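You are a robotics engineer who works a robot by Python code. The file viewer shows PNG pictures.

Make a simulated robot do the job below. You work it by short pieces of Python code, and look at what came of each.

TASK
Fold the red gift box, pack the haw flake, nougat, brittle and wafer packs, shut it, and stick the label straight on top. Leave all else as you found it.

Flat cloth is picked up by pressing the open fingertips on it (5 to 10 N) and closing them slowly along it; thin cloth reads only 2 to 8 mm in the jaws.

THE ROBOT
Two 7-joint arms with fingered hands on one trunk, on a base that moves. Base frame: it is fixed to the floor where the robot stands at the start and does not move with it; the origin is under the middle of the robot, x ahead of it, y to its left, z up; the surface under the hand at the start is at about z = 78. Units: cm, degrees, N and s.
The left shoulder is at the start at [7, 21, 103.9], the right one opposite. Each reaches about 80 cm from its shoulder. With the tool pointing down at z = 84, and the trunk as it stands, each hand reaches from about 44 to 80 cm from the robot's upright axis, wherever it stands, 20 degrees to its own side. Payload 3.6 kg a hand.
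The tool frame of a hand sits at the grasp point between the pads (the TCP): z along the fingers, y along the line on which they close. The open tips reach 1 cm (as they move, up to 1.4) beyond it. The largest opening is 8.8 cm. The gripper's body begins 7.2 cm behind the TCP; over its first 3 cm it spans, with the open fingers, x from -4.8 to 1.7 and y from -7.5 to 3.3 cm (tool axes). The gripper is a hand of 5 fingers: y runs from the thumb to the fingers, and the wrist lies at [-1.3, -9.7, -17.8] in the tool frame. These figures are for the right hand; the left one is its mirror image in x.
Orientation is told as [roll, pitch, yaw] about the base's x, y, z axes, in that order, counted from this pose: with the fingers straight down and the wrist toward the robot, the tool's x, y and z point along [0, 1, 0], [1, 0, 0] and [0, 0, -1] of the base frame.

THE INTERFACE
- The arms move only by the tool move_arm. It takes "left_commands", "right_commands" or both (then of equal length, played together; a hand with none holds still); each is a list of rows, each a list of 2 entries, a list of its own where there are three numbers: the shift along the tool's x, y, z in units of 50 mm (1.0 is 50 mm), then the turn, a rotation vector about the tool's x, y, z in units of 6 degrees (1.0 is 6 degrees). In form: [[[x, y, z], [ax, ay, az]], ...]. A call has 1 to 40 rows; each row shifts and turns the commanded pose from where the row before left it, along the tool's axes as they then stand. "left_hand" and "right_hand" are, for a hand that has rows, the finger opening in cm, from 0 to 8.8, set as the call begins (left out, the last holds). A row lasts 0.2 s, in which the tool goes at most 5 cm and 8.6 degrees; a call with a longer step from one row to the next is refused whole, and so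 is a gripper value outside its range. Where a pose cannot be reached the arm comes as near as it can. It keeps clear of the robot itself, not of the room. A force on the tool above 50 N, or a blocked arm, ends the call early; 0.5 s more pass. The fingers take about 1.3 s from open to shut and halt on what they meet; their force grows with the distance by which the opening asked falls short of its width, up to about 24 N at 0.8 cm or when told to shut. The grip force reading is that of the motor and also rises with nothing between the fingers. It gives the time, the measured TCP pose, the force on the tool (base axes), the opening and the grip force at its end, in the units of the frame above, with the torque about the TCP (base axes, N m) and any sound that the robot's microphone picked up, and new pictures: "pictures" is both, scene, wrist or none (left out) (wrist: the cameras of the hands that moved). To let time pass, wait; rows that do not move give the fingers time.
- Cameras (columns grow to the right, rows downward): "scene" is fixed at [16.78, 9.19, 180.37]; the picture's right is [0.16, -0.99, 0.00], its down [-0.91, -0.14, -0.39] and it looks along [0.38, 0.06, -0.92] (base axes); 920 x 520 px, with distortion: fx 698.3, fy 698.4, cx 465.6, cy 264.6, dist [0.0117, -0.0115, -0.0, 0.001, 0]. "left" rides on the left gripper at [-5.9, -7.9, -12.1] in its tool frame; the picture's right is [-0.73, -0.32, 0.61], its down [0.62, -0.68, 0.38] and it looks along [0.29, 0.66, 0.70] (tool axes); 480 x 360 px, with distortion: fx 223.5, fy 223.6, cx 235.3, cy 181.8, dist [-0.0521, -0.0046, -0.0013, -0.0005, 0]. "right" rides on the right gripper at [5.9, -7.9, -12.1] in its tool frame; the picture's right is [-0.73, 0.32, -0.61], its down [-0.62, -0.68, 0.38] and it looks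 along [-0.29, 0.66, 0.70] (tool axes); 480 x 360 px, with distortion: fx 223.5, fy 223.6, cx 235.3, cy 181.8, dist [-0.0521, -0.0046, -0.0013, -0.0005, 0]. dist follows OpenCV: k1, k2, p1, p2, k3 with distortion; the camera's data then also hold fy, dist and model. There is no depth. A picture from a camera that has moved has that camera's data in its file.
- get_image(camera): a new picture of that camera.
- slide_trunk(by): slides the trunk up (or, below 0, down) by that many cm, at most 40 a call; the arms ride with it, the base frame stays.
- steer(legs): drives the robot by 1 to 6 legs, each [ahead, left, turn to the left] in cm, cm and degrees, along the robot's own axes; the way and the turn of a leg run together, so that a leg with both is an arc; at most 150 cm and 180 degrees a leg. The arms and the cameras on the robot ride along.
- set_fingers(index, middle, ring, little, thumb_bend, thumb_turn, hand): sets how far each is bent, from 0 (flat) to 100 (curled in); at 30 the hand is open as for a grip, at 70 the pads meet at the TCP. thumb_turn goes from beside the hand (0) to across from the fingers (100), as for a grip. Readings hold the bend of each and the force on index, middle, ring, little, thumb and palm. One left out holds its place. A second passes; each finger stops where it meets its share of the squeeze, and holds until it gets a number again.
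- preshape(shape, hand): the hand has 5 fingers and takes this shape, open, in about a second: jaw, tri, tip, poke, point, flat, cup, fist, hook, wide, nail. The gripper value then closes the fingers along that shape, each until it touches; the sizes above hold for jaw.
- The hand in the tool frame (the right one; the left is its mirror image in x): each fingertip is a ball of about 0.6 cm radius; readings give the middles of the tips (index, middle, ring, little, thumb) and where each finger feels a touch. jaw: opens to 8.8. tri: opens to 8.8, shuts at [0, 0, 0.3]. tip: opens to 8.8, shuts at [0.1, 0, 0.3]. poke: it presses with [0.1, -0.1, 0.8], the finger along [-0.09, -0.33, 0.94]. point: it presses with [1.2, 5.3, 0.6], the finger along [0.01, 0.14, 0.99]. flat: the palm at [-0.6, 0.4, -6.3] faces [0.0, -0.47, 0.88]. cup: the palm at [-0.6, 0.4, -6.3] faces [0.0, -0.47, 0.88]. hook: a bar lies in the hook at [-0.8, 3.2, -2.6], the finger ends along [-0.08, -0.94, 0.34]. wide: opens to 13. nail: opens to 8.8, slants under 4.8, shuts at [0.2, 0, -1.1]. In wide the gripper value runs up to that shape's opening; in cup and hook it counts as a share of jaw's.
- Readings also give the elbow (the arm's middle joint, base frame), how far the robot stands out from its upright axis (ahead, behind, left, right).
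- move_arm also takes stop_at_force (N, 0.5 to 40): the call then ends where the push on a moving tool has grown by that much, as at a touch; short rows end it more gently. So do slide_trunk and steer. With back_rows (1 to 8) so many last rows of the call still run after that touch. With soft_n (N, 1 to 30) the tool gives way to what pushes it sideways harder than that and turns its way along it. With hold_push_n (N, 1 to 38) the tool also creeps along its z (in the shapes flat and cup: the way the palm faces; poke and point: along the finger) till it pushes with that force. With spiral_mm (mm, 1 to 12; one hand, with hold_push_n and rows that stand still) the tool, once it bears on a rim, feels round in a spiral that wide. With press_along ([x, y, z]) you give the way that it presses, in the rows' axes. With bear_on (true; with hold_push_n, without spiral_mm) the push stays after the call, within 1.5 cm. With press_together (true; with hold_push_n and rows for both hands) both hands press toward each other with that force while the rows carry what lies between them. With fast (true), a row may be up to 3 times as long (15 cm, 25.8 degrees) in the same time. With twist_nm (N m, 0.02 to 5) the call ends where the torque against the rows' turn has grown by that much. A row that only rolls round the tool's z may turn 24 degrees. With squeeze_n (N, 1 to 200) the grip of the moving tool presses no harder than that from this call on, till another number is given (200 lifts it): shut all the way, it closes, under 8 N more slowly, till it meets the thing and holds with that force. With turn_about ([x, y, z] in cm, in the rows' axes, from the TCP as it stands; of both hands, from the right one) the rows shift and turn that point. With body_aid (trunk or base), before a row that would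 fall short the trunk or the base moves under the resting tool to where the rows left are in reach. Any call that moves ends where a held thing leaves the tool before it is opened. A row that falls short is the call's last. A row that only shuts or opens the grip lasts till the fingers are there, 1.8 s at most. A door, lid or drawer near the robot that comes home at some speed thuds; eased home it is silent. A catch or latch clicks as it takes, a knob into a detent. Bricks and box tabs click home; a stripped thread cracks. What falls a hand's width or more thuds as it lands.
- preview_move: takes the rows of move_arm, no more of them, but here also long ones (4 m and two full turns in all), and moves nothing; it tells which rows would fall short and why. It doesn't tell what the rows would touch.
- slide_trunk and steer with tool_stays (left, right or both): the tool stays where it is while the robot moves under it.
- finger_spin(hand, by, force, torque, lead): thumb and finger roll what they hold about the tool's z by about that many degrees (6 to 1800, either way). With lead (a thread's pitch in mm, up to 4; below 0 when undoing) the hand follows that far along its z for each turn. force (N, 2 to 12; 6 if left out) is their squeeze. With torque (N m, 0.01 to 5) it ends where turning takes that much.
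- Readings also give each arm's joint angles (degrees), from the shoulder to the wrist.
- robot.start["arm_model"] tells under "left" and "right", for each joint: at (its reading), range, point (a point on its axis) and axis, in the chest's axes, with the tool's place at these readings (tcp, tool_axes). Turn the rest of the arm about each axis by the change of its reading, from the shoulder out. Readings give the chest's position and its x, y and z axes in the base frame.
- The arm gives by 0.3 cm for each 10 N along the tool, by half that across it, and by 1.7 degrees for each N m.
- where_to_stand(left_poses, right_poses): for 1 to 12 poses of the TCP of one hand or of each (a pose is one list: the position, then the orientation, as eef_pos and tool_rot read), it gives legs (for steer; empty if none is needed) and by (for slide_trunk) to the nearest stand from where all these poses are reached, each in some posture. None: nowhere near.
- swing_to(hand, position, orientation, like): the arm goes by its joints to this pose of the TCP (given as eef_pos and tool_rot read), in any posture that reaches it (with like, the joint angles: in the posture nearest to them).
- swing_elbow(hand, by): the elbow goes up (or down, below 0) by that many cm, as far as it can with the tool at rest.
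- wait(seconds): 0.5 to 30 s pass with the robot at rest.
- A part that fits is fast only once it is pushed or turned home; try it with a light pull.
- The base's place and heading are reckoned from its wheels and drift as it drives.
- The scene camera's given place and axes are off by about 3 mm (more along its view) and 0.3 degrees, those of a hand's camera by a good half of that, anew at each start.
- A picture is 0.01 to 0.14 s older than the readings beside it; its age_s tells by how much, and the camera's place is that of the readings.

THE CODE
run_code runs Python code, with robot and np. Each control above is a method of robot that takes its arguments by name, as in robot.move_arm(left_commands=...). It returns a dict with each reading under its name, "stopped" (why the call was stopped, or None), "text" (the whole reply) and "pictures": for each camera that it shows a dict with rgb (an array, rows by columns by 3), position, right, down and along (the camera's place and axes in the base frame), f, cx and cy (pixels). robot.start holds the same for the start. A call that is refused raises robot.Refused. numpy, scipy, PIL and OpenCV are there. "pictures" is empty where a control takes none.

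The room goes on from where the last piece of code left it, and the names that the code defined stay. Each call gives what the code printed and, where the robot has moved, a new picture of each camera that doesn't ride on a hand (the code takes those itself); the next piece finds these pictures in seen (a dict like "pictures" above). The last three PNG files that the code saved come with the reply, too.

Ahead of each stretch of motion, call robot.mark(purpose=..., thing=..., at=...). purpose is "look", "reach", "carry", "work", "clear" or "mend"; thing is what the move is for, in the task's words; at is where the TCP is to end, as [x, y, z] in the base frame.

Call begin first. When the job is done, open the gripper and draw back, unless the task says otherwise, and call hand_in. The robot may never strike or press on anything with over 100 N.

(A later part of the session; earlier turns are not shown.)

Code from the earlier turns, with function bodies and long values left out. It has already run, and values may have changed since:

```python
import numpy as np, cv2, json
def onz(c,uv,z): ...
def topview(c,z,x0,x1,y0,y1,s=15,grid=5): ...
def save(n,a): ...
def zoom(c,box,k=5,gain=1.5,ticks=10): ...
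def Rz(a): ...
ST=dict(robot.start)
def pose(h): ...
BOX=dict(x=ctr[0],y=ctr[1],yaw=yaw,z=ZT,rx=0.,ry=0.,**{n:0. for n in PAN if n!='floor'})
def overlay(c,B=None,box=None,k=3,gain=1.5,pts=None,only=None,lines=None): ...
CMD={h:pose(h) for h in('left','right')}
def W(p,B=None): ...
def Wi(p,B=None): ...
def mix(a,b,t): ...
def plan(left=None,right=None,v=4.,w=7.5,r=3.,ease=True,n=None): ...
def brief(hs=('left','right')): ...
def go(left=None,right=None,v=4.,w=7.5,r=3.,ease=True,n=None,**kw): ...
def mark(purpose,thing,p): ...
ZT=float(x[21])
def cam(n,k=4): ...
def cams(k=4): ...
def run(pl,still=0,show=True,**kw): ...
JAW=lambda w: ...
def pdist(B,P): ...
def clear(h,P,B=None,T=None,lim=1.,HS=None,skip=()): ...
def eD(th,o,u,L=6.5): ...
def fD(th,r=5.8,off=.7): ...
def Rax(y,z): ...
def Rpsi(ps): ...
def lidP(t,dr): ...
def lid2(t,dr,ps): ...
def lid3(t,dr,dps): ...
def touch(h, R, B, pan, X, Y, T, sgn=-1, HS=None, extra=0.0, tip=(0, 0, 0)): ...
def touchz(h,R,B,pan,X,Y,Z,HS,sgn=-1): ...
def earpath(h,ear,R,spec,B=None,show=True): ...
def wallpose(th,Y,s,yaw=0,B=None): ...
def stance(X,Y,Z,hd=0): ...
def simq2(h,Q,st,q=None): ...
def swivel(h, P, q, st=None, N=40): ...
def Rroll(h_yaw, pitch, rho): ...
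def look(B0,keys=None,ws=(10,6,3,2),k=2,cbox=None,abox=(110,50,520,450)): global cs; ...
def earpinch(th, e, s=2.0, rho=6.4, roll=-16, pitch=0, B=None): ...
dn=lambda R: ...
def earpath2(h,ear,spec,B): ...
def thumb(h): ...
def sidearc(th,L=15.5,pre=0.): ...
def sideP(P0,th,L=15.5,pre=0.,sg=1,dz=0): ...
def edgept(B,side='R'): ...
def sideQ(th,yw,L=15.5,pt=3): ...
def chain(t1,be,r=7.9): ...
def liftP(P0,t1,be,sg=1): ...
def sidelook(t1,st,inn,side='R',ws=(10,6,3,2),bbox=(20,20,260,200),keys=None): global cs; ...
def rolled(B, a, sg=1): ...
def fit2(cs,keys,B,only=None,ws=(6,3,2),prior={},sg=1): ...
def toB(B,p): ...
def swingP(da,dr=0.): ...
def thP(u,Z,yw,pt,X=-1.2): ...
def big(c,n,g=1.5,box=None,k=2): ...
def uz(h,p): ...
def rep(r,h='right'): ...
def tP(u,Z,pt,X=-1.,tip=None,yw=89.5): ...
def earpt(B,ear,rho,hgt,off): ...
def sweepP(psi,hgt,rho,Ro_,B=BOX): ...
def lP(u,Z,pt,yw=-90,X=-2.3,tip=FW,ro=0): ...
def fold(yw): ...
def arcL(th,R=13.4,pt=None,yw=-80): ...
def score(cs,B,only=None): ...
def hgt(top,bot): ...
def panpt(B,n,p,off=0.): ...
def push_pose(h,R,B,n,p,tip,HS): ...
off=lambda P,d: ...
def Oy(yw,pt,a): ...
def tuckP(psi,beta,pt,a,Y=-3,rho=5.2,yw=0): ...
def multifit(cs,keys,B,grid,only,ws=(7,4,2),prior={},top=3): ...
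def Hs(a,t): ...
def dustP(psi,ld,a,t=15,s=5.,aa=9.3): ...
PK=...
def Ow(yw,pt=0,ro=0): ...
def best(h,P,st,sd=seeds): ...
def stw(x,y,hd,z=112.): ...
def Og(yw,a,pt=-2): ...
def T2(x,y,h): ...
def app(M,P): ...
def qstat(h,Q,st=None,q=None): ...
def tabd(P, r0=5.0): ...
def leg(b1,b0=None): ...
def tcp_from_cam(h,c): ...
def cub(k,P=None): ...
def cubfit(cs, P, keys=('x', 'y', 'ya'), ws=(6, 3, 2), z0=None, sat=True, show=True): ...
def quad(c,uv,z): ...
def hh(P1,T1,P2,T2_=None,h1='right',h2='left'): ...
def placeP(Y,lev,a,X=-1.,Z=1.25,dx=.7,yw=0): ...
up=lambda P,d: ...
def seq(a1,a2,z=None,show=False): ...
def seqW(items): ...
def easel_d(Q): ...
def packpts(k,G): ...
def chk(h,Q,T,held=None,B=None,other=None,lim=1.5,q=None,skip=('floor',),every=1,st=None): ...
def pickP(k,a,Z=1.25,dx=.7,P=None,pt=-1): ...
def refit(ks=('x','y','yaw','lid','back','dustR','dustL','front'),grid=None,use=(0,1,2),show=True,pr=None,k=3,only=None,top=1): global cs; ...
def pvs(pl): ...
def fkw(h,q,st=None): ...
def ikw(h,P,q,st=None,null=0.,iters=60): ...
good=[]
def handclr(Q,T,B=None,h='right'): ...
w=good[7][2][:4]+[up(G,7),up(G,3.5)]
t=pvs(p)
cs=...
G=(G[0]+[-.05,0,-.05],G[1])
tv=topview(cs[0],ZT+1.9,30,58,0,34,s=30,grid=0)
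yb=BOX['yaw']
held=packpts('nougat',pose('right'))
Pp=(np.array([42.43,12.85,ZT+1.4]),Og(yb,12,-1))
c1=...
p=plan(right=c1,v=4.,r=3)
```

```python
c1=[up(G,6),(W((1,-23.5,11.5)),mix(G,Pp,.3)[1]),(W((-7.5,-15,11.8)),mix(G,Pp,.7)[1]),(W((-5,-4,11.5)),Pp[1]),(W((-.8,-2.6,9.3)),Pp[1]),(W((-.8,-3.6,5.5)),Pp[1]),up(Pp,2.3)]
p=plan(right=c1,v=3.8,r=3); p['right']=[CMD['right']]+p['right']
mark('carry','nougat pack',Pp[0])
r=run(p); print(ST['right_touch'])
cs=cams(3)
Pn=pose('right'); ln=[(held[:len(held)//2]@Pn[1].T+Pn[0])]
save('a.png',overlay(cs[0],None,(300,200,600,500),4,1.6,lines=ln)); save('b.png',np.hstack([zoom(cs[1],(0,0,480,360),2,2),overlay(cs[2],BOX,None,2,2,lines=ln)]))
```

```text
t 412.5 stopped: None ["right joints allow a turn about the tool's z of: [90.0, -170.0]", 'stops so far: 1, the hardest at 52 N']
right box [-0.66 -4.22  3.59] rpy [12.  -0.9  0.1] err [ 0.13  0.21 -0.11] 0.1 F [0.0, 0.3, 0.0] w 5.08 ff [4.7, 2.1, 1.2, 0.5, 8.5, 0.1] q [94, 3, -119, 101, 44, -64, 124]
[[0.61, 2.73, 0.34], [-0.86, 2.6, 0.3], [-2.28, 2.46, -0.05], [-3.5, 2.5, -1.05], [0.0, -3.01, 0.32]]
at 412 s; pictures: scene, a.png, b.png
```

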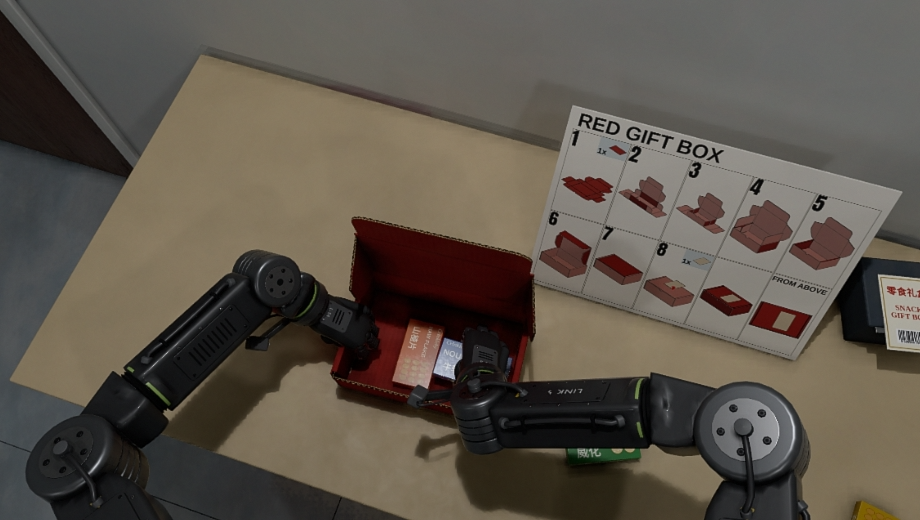

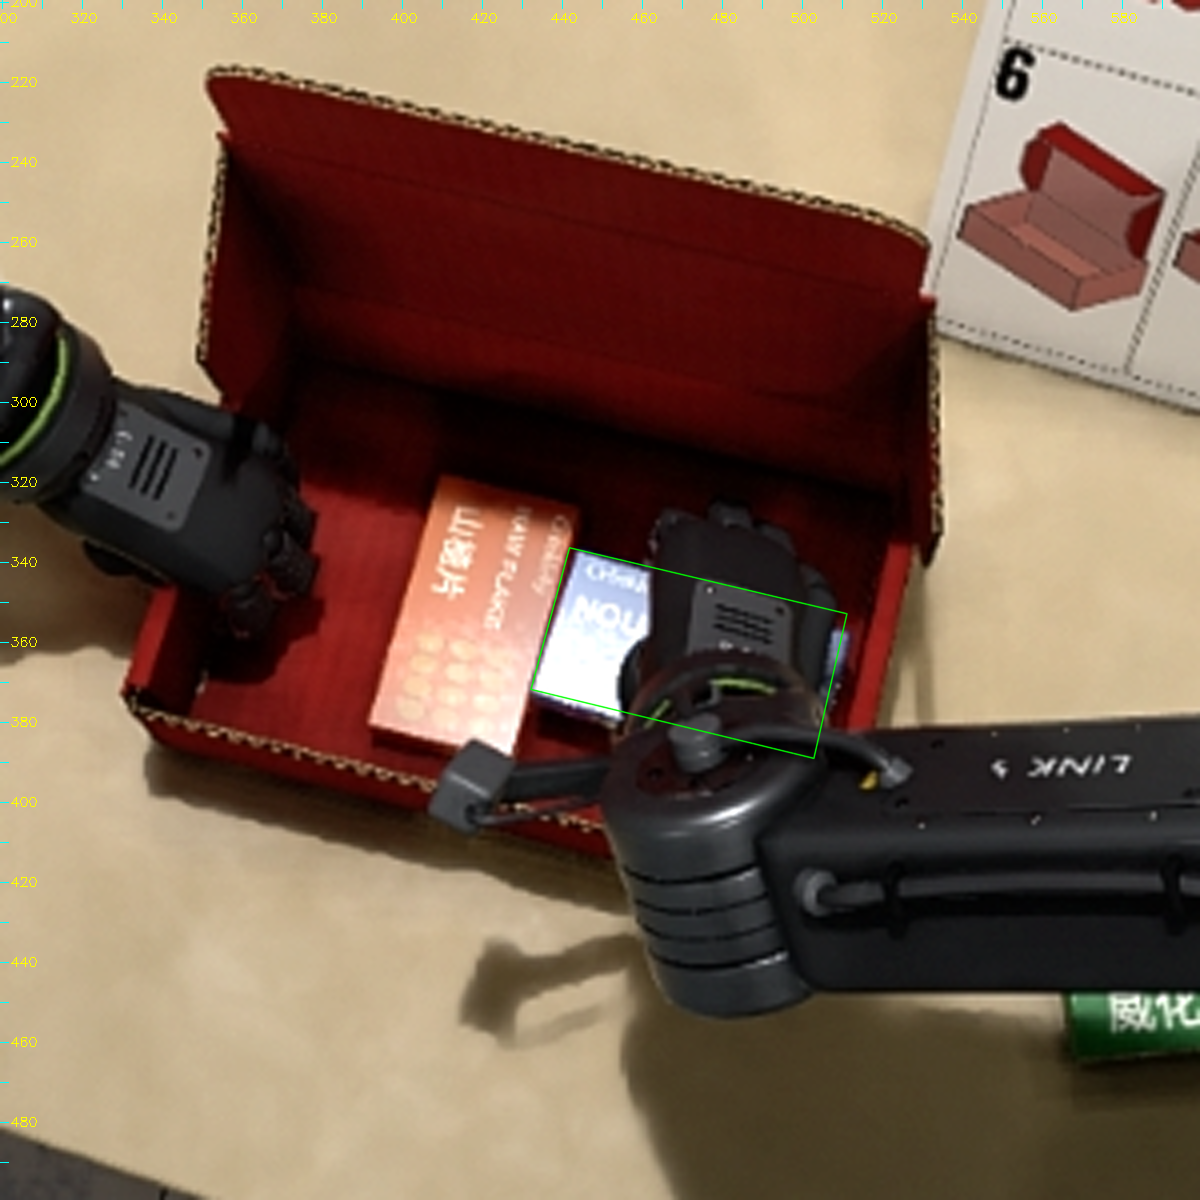

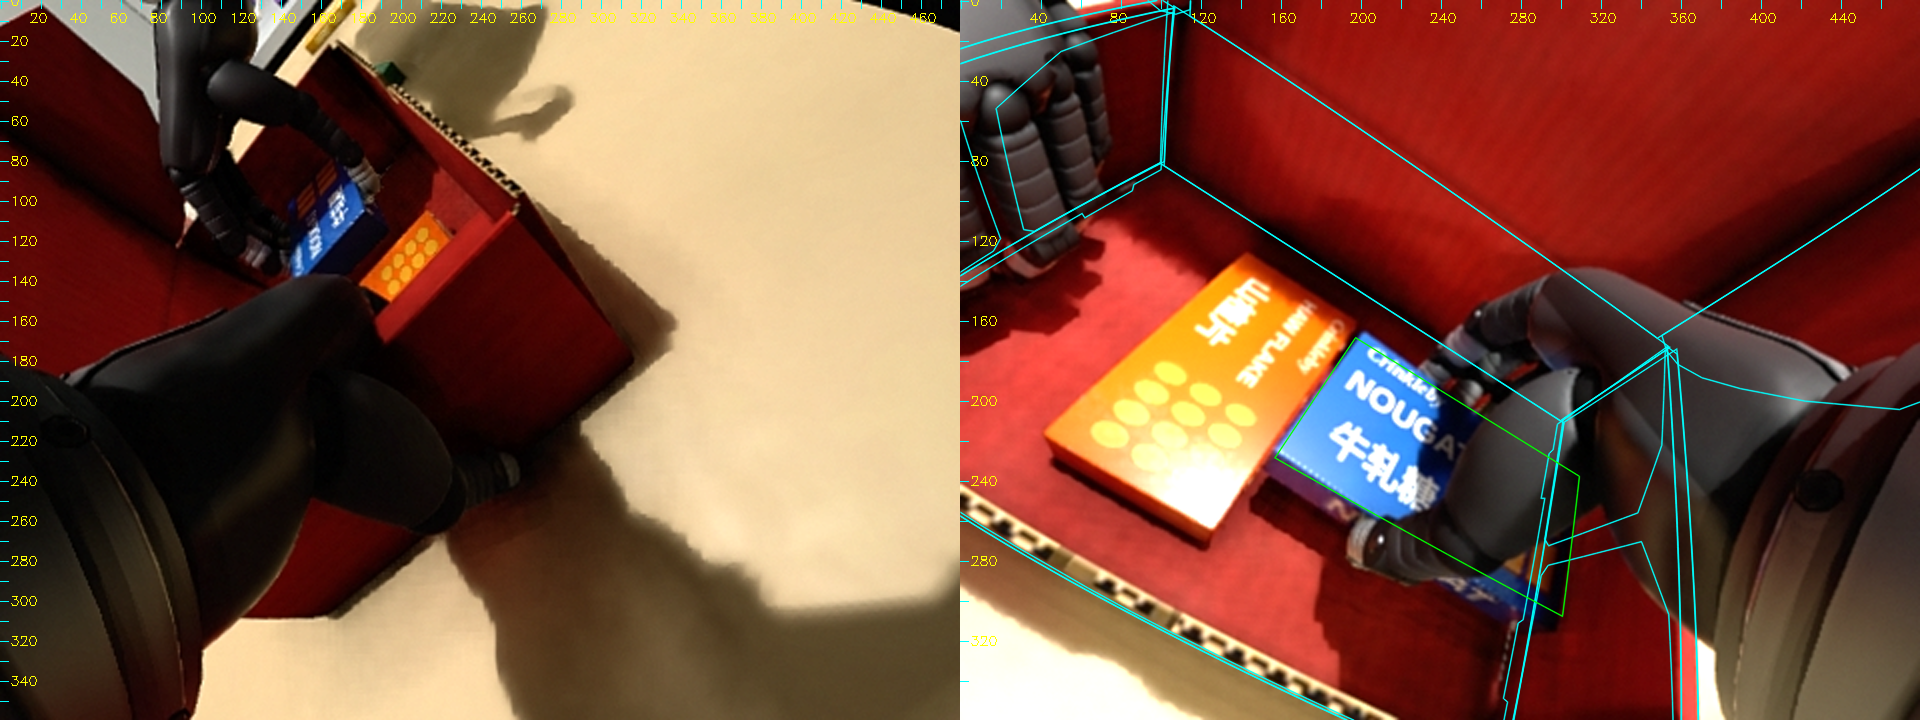

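```python
P1=(CMD['right'][0]+[0,-.2,-1.2],CMD['right'][1])
r=go(right=[P1,up(P1,-1.7)],n=6,ease=False,stop_at_force=2.5,r=.5)
mark('clear','nougat pack',pose('right')[0])
r=run({'right':[CMD['right']]},right_hand=6.6)
P0=CMD['right']
G=pickP('brittle',-10,1.2,.4)
w=[(W((-1,-3.8,7)),P0[1]),(W((-6,-5,11)),P0[1]),(W((-10,-18,12)),mix(P0,G,.3)[1]),(up(mix(P0,G,.8),9.5)[0]+[-2,0,0],mix(P0,G,.85)[1]),up(G,7.5)]
p3=plan(right=w,v=4.6,w=8,r=4)
q=chk('right',p3['right'],JAW(6.6),None,other=pose('left'),lim=2.2); print(pvs(p3))
```

```text
t 414.4 stopped: stopped in row 6 (right hand): the force on the tool changed by as much as was asked; the commanded pose now lies on the row's line, as far along as the tool got ["right joints allow a turn about the tool's z of: [90.0, -170.0]", 'stops so far: 1, the hardest at 52 N', "stopped in row 6 (right hand): the force on the tool changed by as much as was asked; the commanded pose now lies on the row's line, as far along as the tool got"]
right box [-0.66 -4.5   1.37] rpy [12.  -0.9  0.1] err [0.11 0.13 0.57] 0.1 F [-1.1, 0.4, 0.0] w 5.0 ff [5.4, 1.5, 1.6, 0.4, 9.0, 0.1] q [89, 5, -117, 100, 39, -66, 122]
t 415.9 stopped: None ["right joints allow a turn about the tool's z of: [90.0, -170.0]", 'stops so far: 1, the hardest at 52 N']
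right box [-0.67 -4.5   1.4 ] rpy [12.1 -1.1  0.1] err [-0.02  0.    0.03] 0.2 F [-0.2, -0.5, -0.2] w 6.53 ff [0.1, 0.0, 0.0, 0.0, 0.1, 0.0] q [89, 5, -117, 100, 39, -66, 122]
0 [-0.8 -4.2  3.5] [91, 4, -116, 100, 42, -66, 121] 15  [(1.9, 'little', 'inR'), (1.9, 'little', 'stripR')]
1 [-1.9 -4.1  7.4] [100, 3, -117, 105, 49, -66, 124] 15  [(1.7, 'thumb', 'front')]
2 [-4.9 -5.1 10.1] [107, 3, -118, 114, 53, -67, 130] 14  [(1.7, 'thumb', 'front')]
3 [-7.  -8.4 11.2] [110, 9, -119, 123, 50, -67, 129] 14  []
4 [ -8.3 -12.4  11.6] [109, 19, -119, 132, 44, -67, 121] 12  []
5 [ -9.4 -16.5  11.8] [106, 31, -118, 139, 40, -67, 109] 5  []
6 [-10.1 -20.6  11.9] [99, 45, -113, 144, 38, -66, 92] 0  []
7 [-10.4 -24.8  11.7] [90, 59, -104, 144, 40, -62, 73] 0 ERR 2.6 []
8 [-10.6 -29.   11.6] [81, 72, -95, 144, 45, -55, 54] 0 ERR 3.2 []
9 [-10.8 -33.2  11.4] [75, 82, -90, 144, 55, -47, 35] 0 ERR 1.8 []
10 [-11.  -37.4  11.3] [70, 91, -85, 143, 68, -40, 14] 1  []
11 [-11.2 -41.6  11.1] [66, 98, -81, 138, 85, -36, -11] 6  []
12 [-11.5 -45.8  10.9] [64, 103, -80, 132, 102, -37, -36] 12  []
13 [-11.7 -50.   10.7] [68, 105, -84, 126, 115, -41, -57] 18  []
14 [-11.8 -54.2  10.2] [76, 106, -92, 118, 121, -49, -71] 26  []
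15 [-11.9 -58.4   9.5] [83, 106, -98, 110, 125, -56, -83] 25  []
16 [-12.  -61.3   9. ] [86, 105, -100, 103, 127, -60, -91] 21  []
17 [-12.  -62.7   8.7] [85, 105, -100, 100, 129, -62, -95] 19  []
right hand would fall short: row 8, 9, 10, 11, 12, 13, 14, 15, 16, 17, 18 (row 8: joint 4 at its end (1 is at the shoulder); short by 4.4 cm and 5.0 degrees; another posture of the arm reaches the last pose; with body_aid the robot looks for a place from which the rows are in reach)
at 416 s; pictures: scene
```

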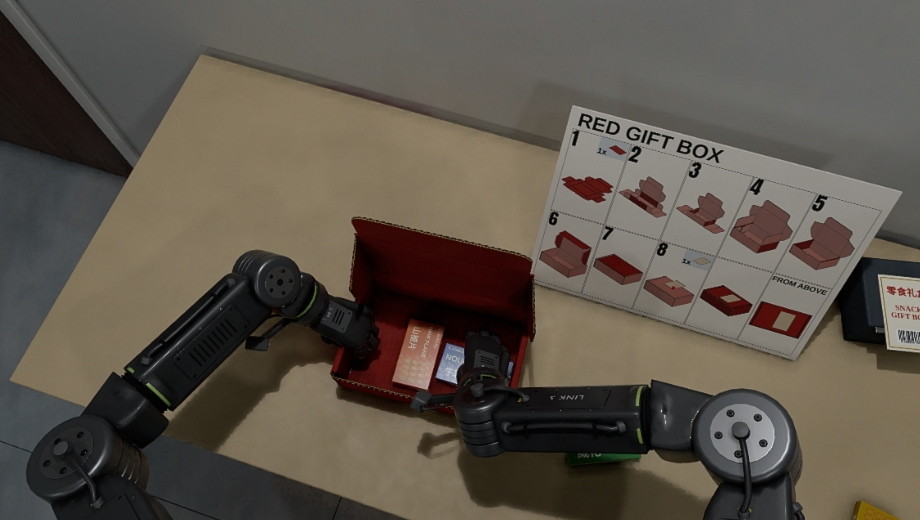

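```python
for X2,f1,f2 in((-2,.25,.55),(0,.25,.55),(-2,.35,.7),(0,.35,.7),(-3,.45,.8)):
    w=[(W((-1,-3.8,7)),P0[1]),(W((-5.5,-5,11.3)),P0[1]),(W((-7.5,-15,11.5)),mix(P0,G,f1)[1]),(W((X2,-30,10)),mix(P0,G,f2)[1]),(W((-7,-50,9.5)),mix(P0,G,.95)[1]),up(G,7.5)]
    p3=plan(right=w,v=4.6,w=8,r=4); print(X2,f1,f2,len(p3['right']),qstat('right',p3['right']),handclr(p3['right'][1:],JAW(6.6)),pvs(p3)[:100])
```

```text
-2 0.25 0.55 18 {'minm': 10, 'maxe': np.float64(0.0), 'maxdq': 22, 'end': [85, 105, -100, 100, 129, -62, -95], 'elbz': 109} (1.8, 0, 'thumb', 'front') every row is in reach
0 0.25 0.55 18 {'minm': 10, 'maxe': np.float64(0.0), 'maxdq': 21, 'end': [85, 105, -100, 100, 129, -62, -95], 'elbz': 109} (1.7, 0, 'thumb', 'front') every row is in reach
-2 0.35 0.7 19 {'minm': 10, 'maxe': np.float64(0.0), 'maxdq': 21, 'end': [85, 105, -100, 100, 129, -62, -95], 'elbz': 109} (1.8, 0, 'thumb', 'front') every row is in reach
0 0.35 0.7 19 {'minm': 11, 'maxe': np.float64(0.0), 'maxdq': 21, 'end': [85, 105, -100, 100, 129, -62, -95], 'elbz': 109} (1.7, 0, 'thumb', 'front') every row is in reach
-3 0.45 0.8 20 {'minm': 10, 'maxe': np.float64(0.0), 'maxdq': 21, 'end': [85, 105, -100, 100, 129, -62, -95], 'elbz': 109} (1.8, 0, 'thumb', 'front') every row is in reach
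at 416 s; pictures: scene
```

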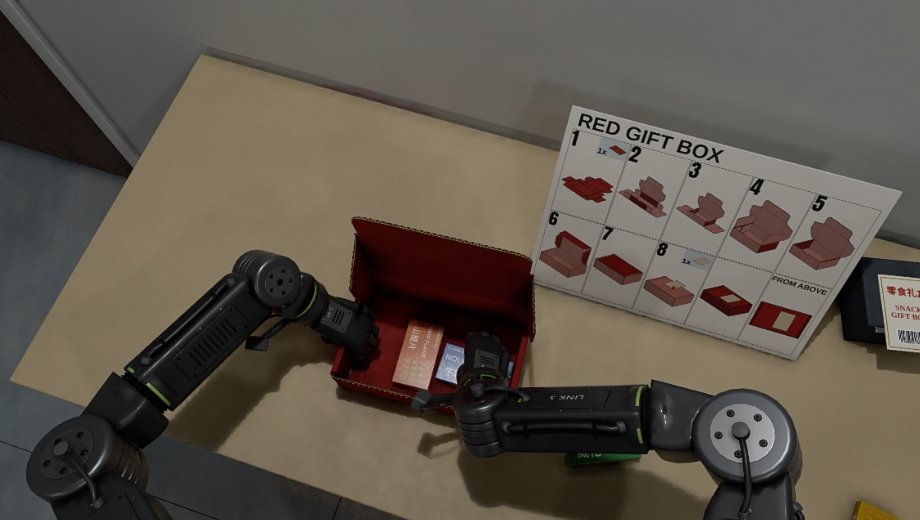

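```python
w=[(W((-1,-3.8,7)),P0[1]),(W((-5.5,-5,11.5)),P0[1]),(W((-7.5,-15,11.5)),mix(P0,G,.25)[1]),(W((-2,-30,10)),mix(P0,G,.55)[1]),(W((-7,-50,9.5)),mix(P0,G,.95)[1]),up(G,7.5)]
p3=plan(right=w,v=4.6,w=8,r=4)
mark('reach','brittle pack',G[0])
r=run(p3); brief(('left',))
cs=cams(3); save('b.png',overlay(cs[2],None,None,3,lines=cub('brittle')+cub('wafer'))); save('a.png',zoom(cs[0],(300,200,600,500),3,1.6))
```

```text
t 420.7 stopped: None ["right joints allow a turn about the tool's z of: [60.0, -30.0]", 'stops so far: 1, the hardest at 52 N']
right box [-12.15 -62.7    8.61] rpy [-10.1  -1.3  73.7] err [-0.11  0.01 -0.09] 0.3 F [0.7, 0.6, 0.1] w 6.54 ff [0.1, 0.1, 0.1, 0.0, 0.0, 0.0] q [108, 107, -117, 100, 122, -68, -91]
left box [-1.83 12.51  0.94] rpy [ -0.3   0.1 -94.1] err [-0.19 -0.1  -0.13] 0.7 F [-0.2, 0.3, -0.1] w 0.84 ff [13.3, 5.3, 2.0, 0.0, 20.6, 0.2] q [53, 59, -65, 86, 109, -72, -80]
at 421 s; pictures: scene, b.png, a.png
```

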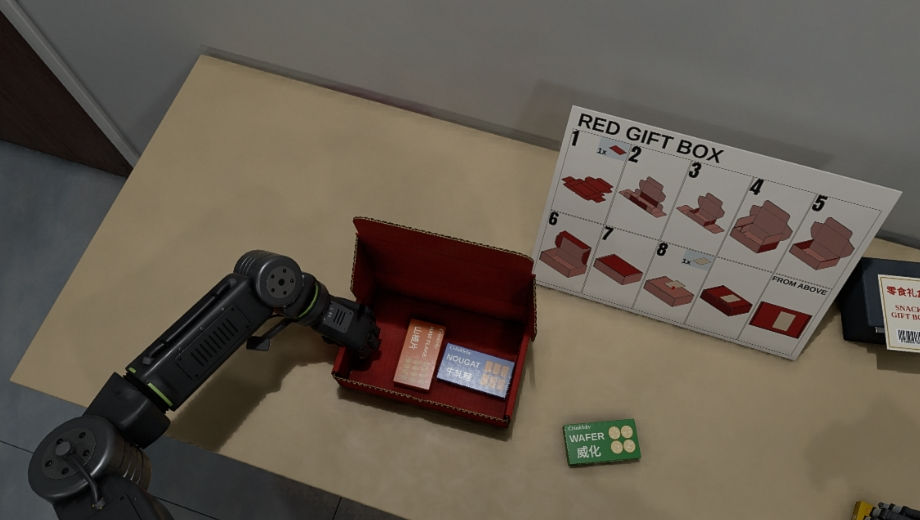

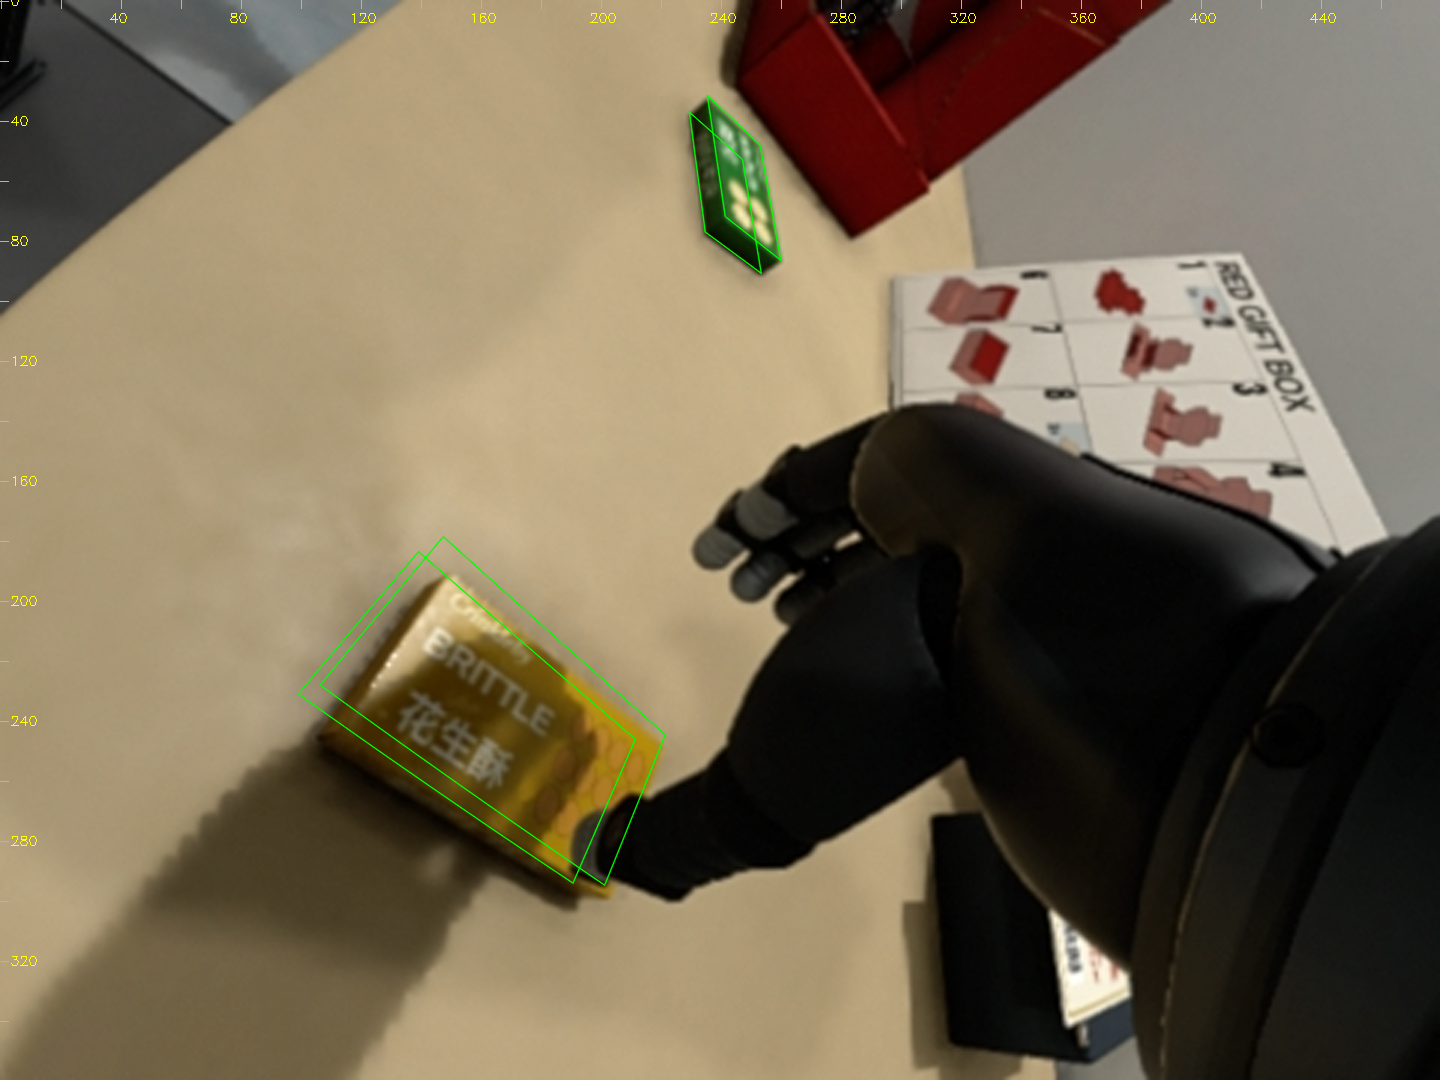

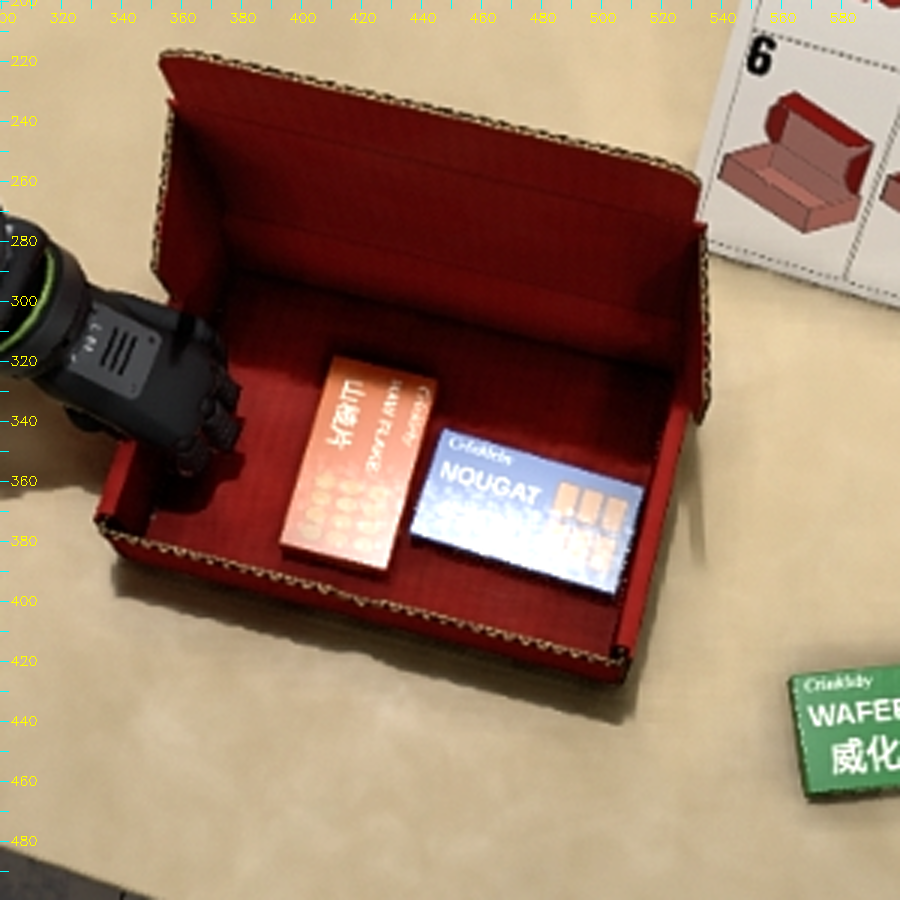

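```python
VD=[cam('right',8)]
for hh_ in(1.5,1.7,1.9): P=quad(cs[2],[(150.5,191),(220,245.5),(202.5,298.5),(115,242)],ZT+hh_)
P=onz(cs[2],np.array([(150.5,191),(220,245.5),(202.5,298.5),(115,242)]),ZT+1.7); e=(P[1]-P[0])+(P[2]-P[3])
PK['brittle'].update(c=tuple(P.mean(0)[:2]),ya=90+np.degrees(np.arctan2(e[1],e[0])),L=9.9,h=1.7); print(PK['brittle'])
save('b.png',overlay(cs[2],None,(80,160,260,330),6,2,lines=cub('brittle'))); save('a.png',zoom(VD[0],(290,260,400,360),9,2))
```

```text
centre [ 26.74 -44.85  79.7 ] sides [9.36 5.46 9.55 5.16] dirs [ -18.3 -107.   159.9   71. ]
centre [ 26.62 -44.9   79.9 ] sides [9.26 5.4  9.44 5.1 ] dirs [ -18.3 -107.   159.9   71. ]
centre [ 26.49 -44.94  80.1 ] sides [9.15 5.34 9.33 5.04] dirs [ -18.3 -107.   159.9   71. ]
{'c': (np.float64(26.61855252937918), np.float64(-44.898473160558424)), 'ya': np.float64(70.79433427161327), 'h': 1.7, 'L': 9.9, 'W': 5.4}
at 421 s; pictures: b.png, a.png
```

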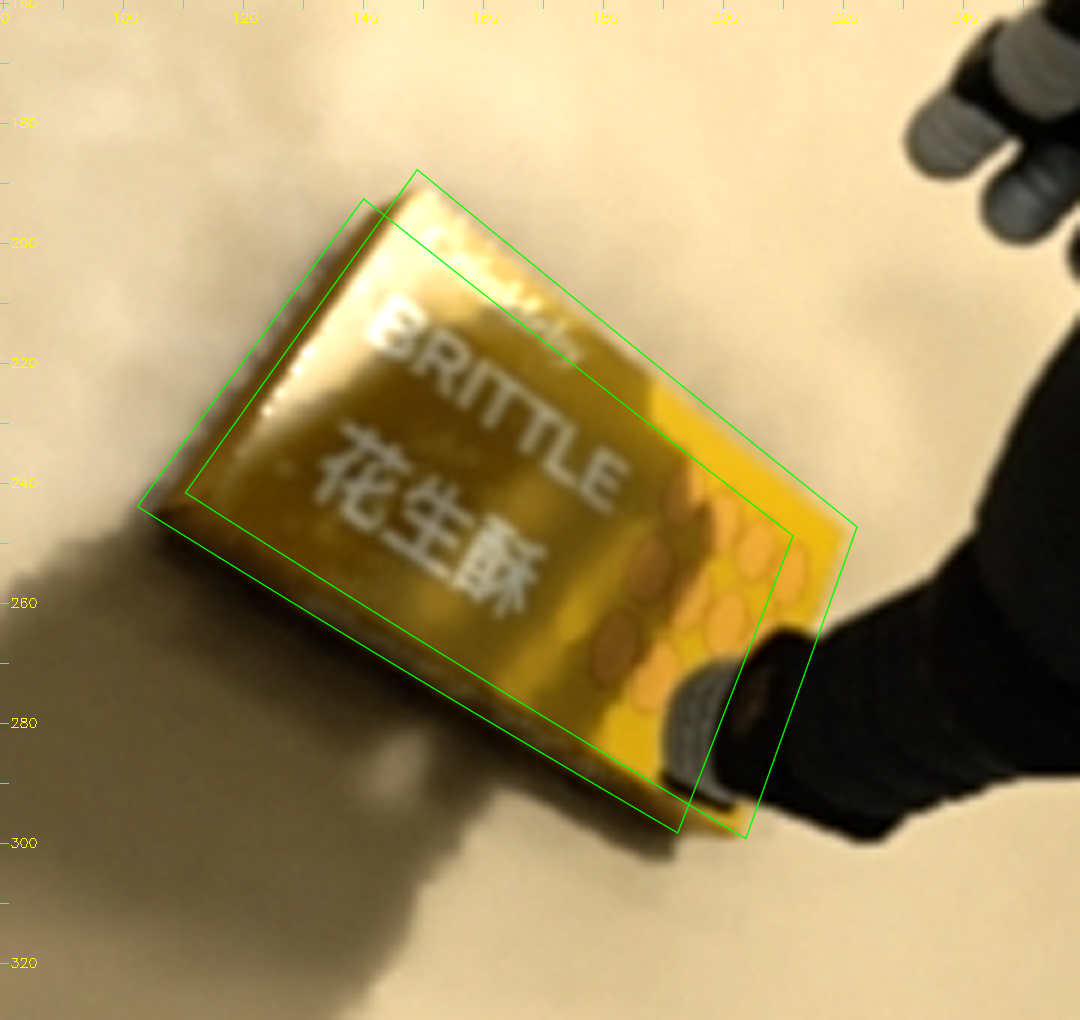

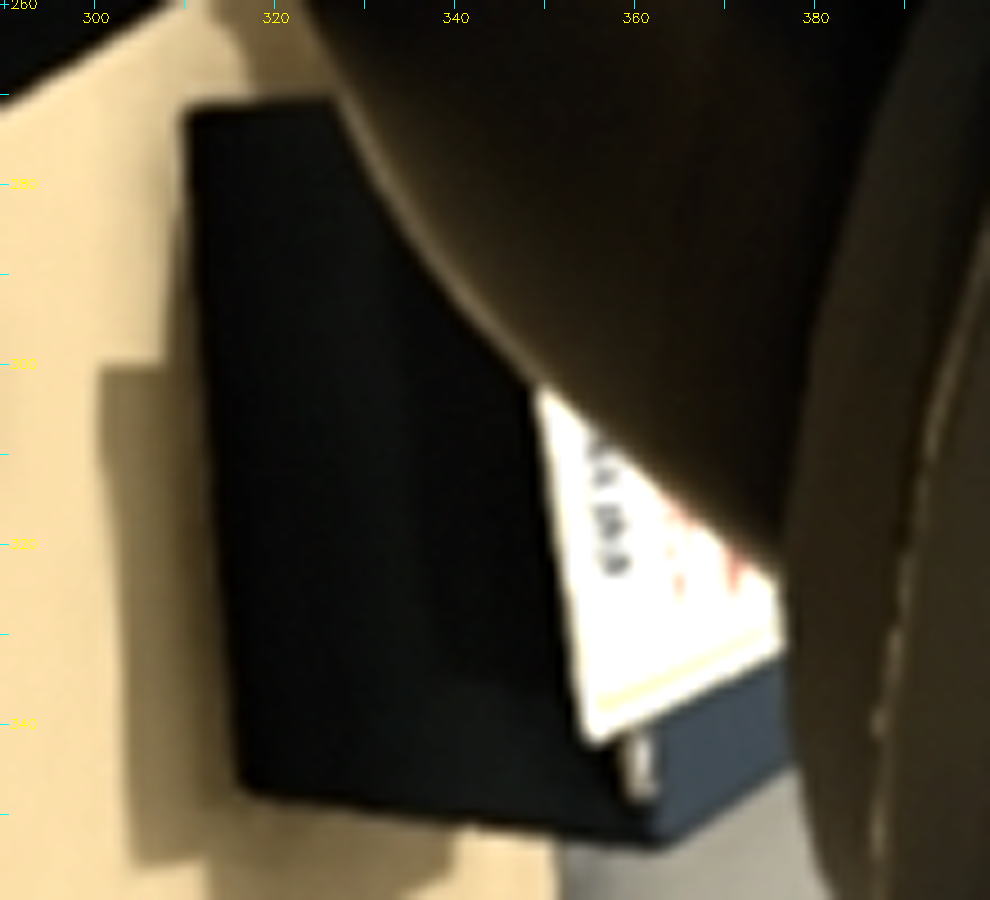

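```python
PK['brittle'].update(L=9.4,W=5.3)
G=pickP('brittle',-10,1.15,.4)
r=go(right=[up(G,3.5),G],v=1.9,r=2,right_hand=7.0)
r=run({'right':[CMD['right']]},still=1,right_hand=0,squeeze_n=9); print(ST['right_touch'])
VD.append(cam('right',8)); save('b.png',zoom(VD[-1],(0,0,480,360),3,1.6))
cs=cams(3); P=quad(cs[0],[(410.5,318.5),(445,326),(429,389.5),(393.5,381.5)],ZT+1.9); hc=P.mean(0)
held=packpts('brittle',pose('right'))
Pp=(np.r_[hc[:2]+Rz(-5)[:2,:2]@[-.45,-.1],ZT+1.15+1.9],Og(85,-10,-1)); print(Wi(Pp[0]))
c1=[up(G,7),(W((-7,-45,10.5)),mix(G,Pp,.3)[1]),(W((-6.5,-22,12)),mix(G,Pp,.7)[1]),(W((-7,-5,12)),Pp[1]),(W((-1.8,2.2,10.5)),Pp[1]),up(Pp,.8)]
p=plan(right=c1,v=4.5,r=4)
q=chk('right',p['right'],JAW(5.4),held,other=pose('left'),lim=2.2); print(pvs(p))
```

```text
t 422.4 stopped: None ["right joints allow a turn about the tool's z of: [60.0, -80.0]", 'stops so far: 1, the hardest at 52 N']
right box [-11.81 -63.35   1.07] rpy [-10.   -1.1  76. ] err [-0.14 -0.05 -0.08] 0.1 F [0.1, 0.6, 0.2] w 6.92 ff [0.0, 0.0, 0.1, 0.0, 0.0, 0.0] q [101, 99, -127, 92, 132, -56, -107]
t 423.9 stopped: None ["right joints allow a turn about the tool's z of: [60.0, -80.0]", 'stops so far: 1, the hardest at 52 N']
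right box [-11.8  -63.36   1.08] rpy [-10.   -1.1  76. ] err [-0.13 -0.06 -0.07] 0.1 F [-0.4, 0.0, 0.6] w 4.92 ff [4.5, 2.2, 1.4, 0.0, 7.9, 0.0] q [101, 99, -127, 92, 132, -56, -107]
[[0.47, 2.73, 0.29], [-0.97, 2.71, 0.29], [-2.34, 2.79, 0.08], None, [0.11, -2.76, 0.29]]
centre [43.09 19.52 80.1 ] sides [5.36 9.89 5.33 9.89] dirs [-94.  175.9  86.1  -3.9]
[-1.16896783  2.16292479  3.05      ]
0 [-11.7 -63.3   3.3] [85, 100, -110, 94, 133, -57, -105] 24  []
1 [-11.5 -62.4   7.3] [85, 102, -102, 98, 129, -62, -98] 19  []
2 [-10.5 -58.6   8.7] [83, 101, -97, 105, 126, -59, -91] 22  []
3 [ -9.4 -54.5   9.3] [79, 99, -93, 110, 123, -56, -83] 25  []
4 [ -8.4 -50.4   9.8] [75, 95, -88, 115, 119, -53, -75] 28  []
5 [ -7.4 -46.3  10.3] [71, 91, -82, 118, 114, -51, -66] 26  []
6 [ -7.  -42.1  10.7] [68, 86, -78, 122, 108, -50, -56] 22  []
7 [ -6.8 -37.8  11. ] [67, 80, -76, 125, 101, -50, -46] 19  []
8 [ -6.8 -33.5  11.2] [68, 74, -75, 127, 94, -51, -37] 17  []
9 [ -6.7 -29.3  11.5] [70, 66, -77, 128, 88, -52, -28] 16  []
10 [ -6.6 -25.   11.8] [73, 59, -80, 127, 83, -53, -20] 17  []
11 [ -6.6 -20.7  12. ] [77, 51, -83, 126, 79, -53, -13] 18  []
12 [ -6.7 -16.5  12. ] [79, 43, -86, 123, 75, -53, -7] 21  []
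13 [ -6.8 -12.2  12. ] [81, 34, -89, 119, 73, -52, -2] 25  []
14 [-6.8 -7.9 12. ] [82, 26, -90, 114, 72, -52, 1] 29  []
15 [-5.8 -3.8 11.7] [83, 18, -90, 106, 72, -51, 0] 30  []
16 [-3.6 -0.3 10.9] [81, 11, -90, 95, 75, -51, -5] 30  []
17 [-1.7  2.1  8.3] [77, 6, -89, 86, 74, -50, -11] 29  []
18 [-1.3  2.2  5.3] [73, 5, -89, 83, 72, -49, -13] 28  [(2.0, 'forearm', 'dustR')]
19 [-1.2  2.2  3.9] [70, 5, -88, 81, 70, -49, -15] 28  [(1.3, 'forearm', 'dustR')]
every row is in reach
at 424 s; pictures: scene, b.png
```

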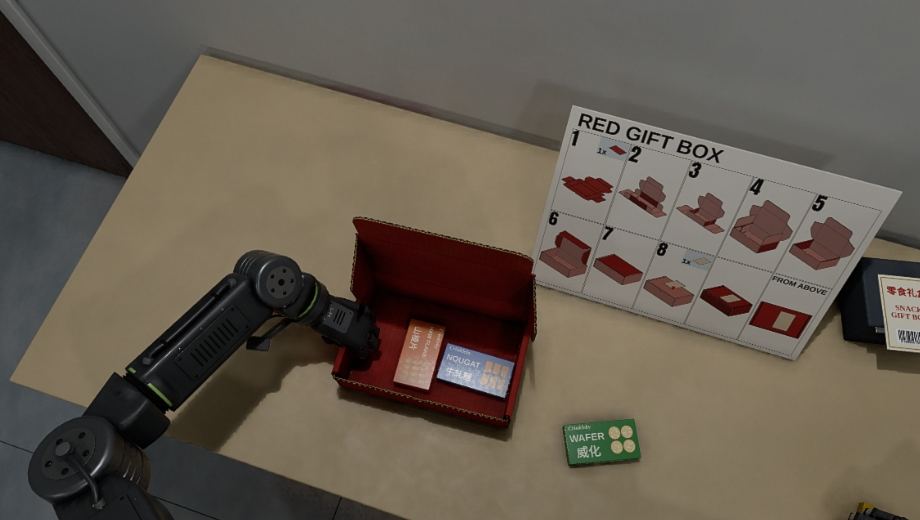

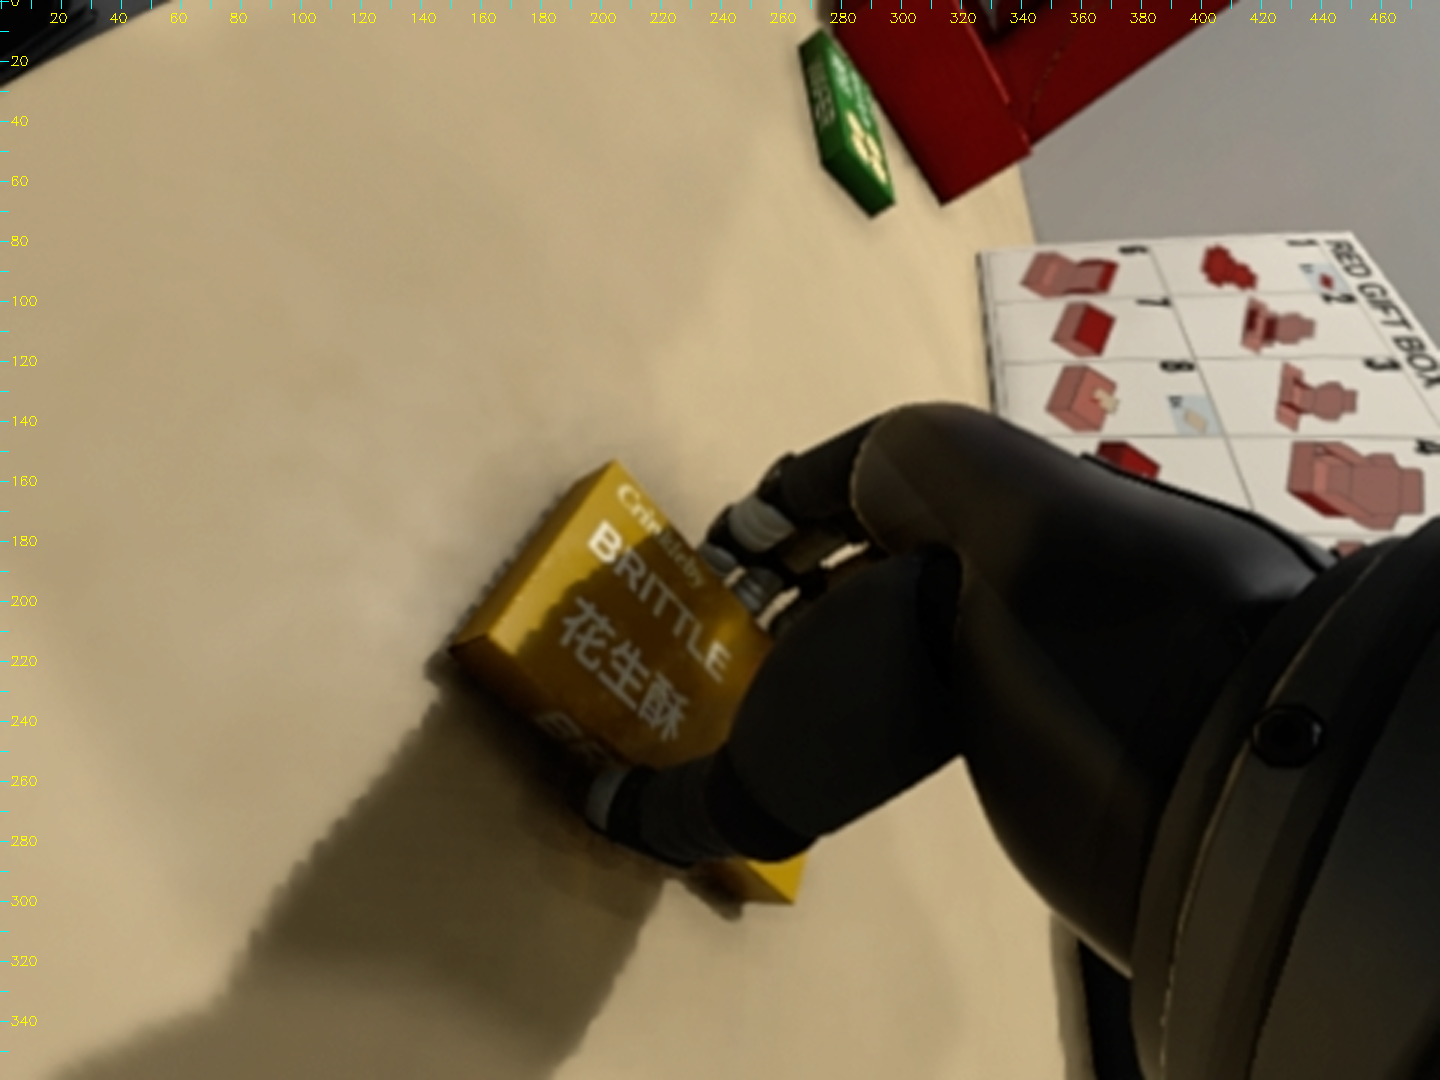

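```python
Pp=(Pp[0]+[-.2,0,0],Og(86,-10,-1))
c1=[up(G,7),(W((-7,-45,10.5)),mix(G,Pp,.3)[1]),(W((-6.5,-22,12)),mix(G,Pp,.7)[1]),(W((-7,-5,12)),Pp[1]),(W((-1.8,2.2,10.5)),Pp[1]),up(Pp,.9)]
mark('carry','brittle pack',Pp[0])
r=go(right=c1,v=4.5,r=4); print(ST['right_elbow'])
cs=cams(2)
save('a.png',zoom(cs[0],(300,200,600,500),3,1.6)); save('b.png',np.hstack([zoom(cs[1],(0,0,480,360),2,2),zoom(cs[2],(0,0,480,360),2,2)]))
```

```text
t 429.2 stopped: None ["right joints allow a turn about the tool's z of: [0.0, -70.0]", 'stops so far: 1, the hardest at 52 N']
right box [-1.48  2.14  4.05] rpy [-10.1  -1.1  91.1] err [-0.11  0.01  0.1 ] 0.2 F [-0.2, 0.0, -1.0] w 4.79 ff [5.0, 2.6, 0.4, 0.1, 8.2, 0.0] q [86, 4, -108, 83, 84, -32, -9]
[30.46, -16.99, 109.34]
at 429 s; pictures: scene, a.png, b.png
```

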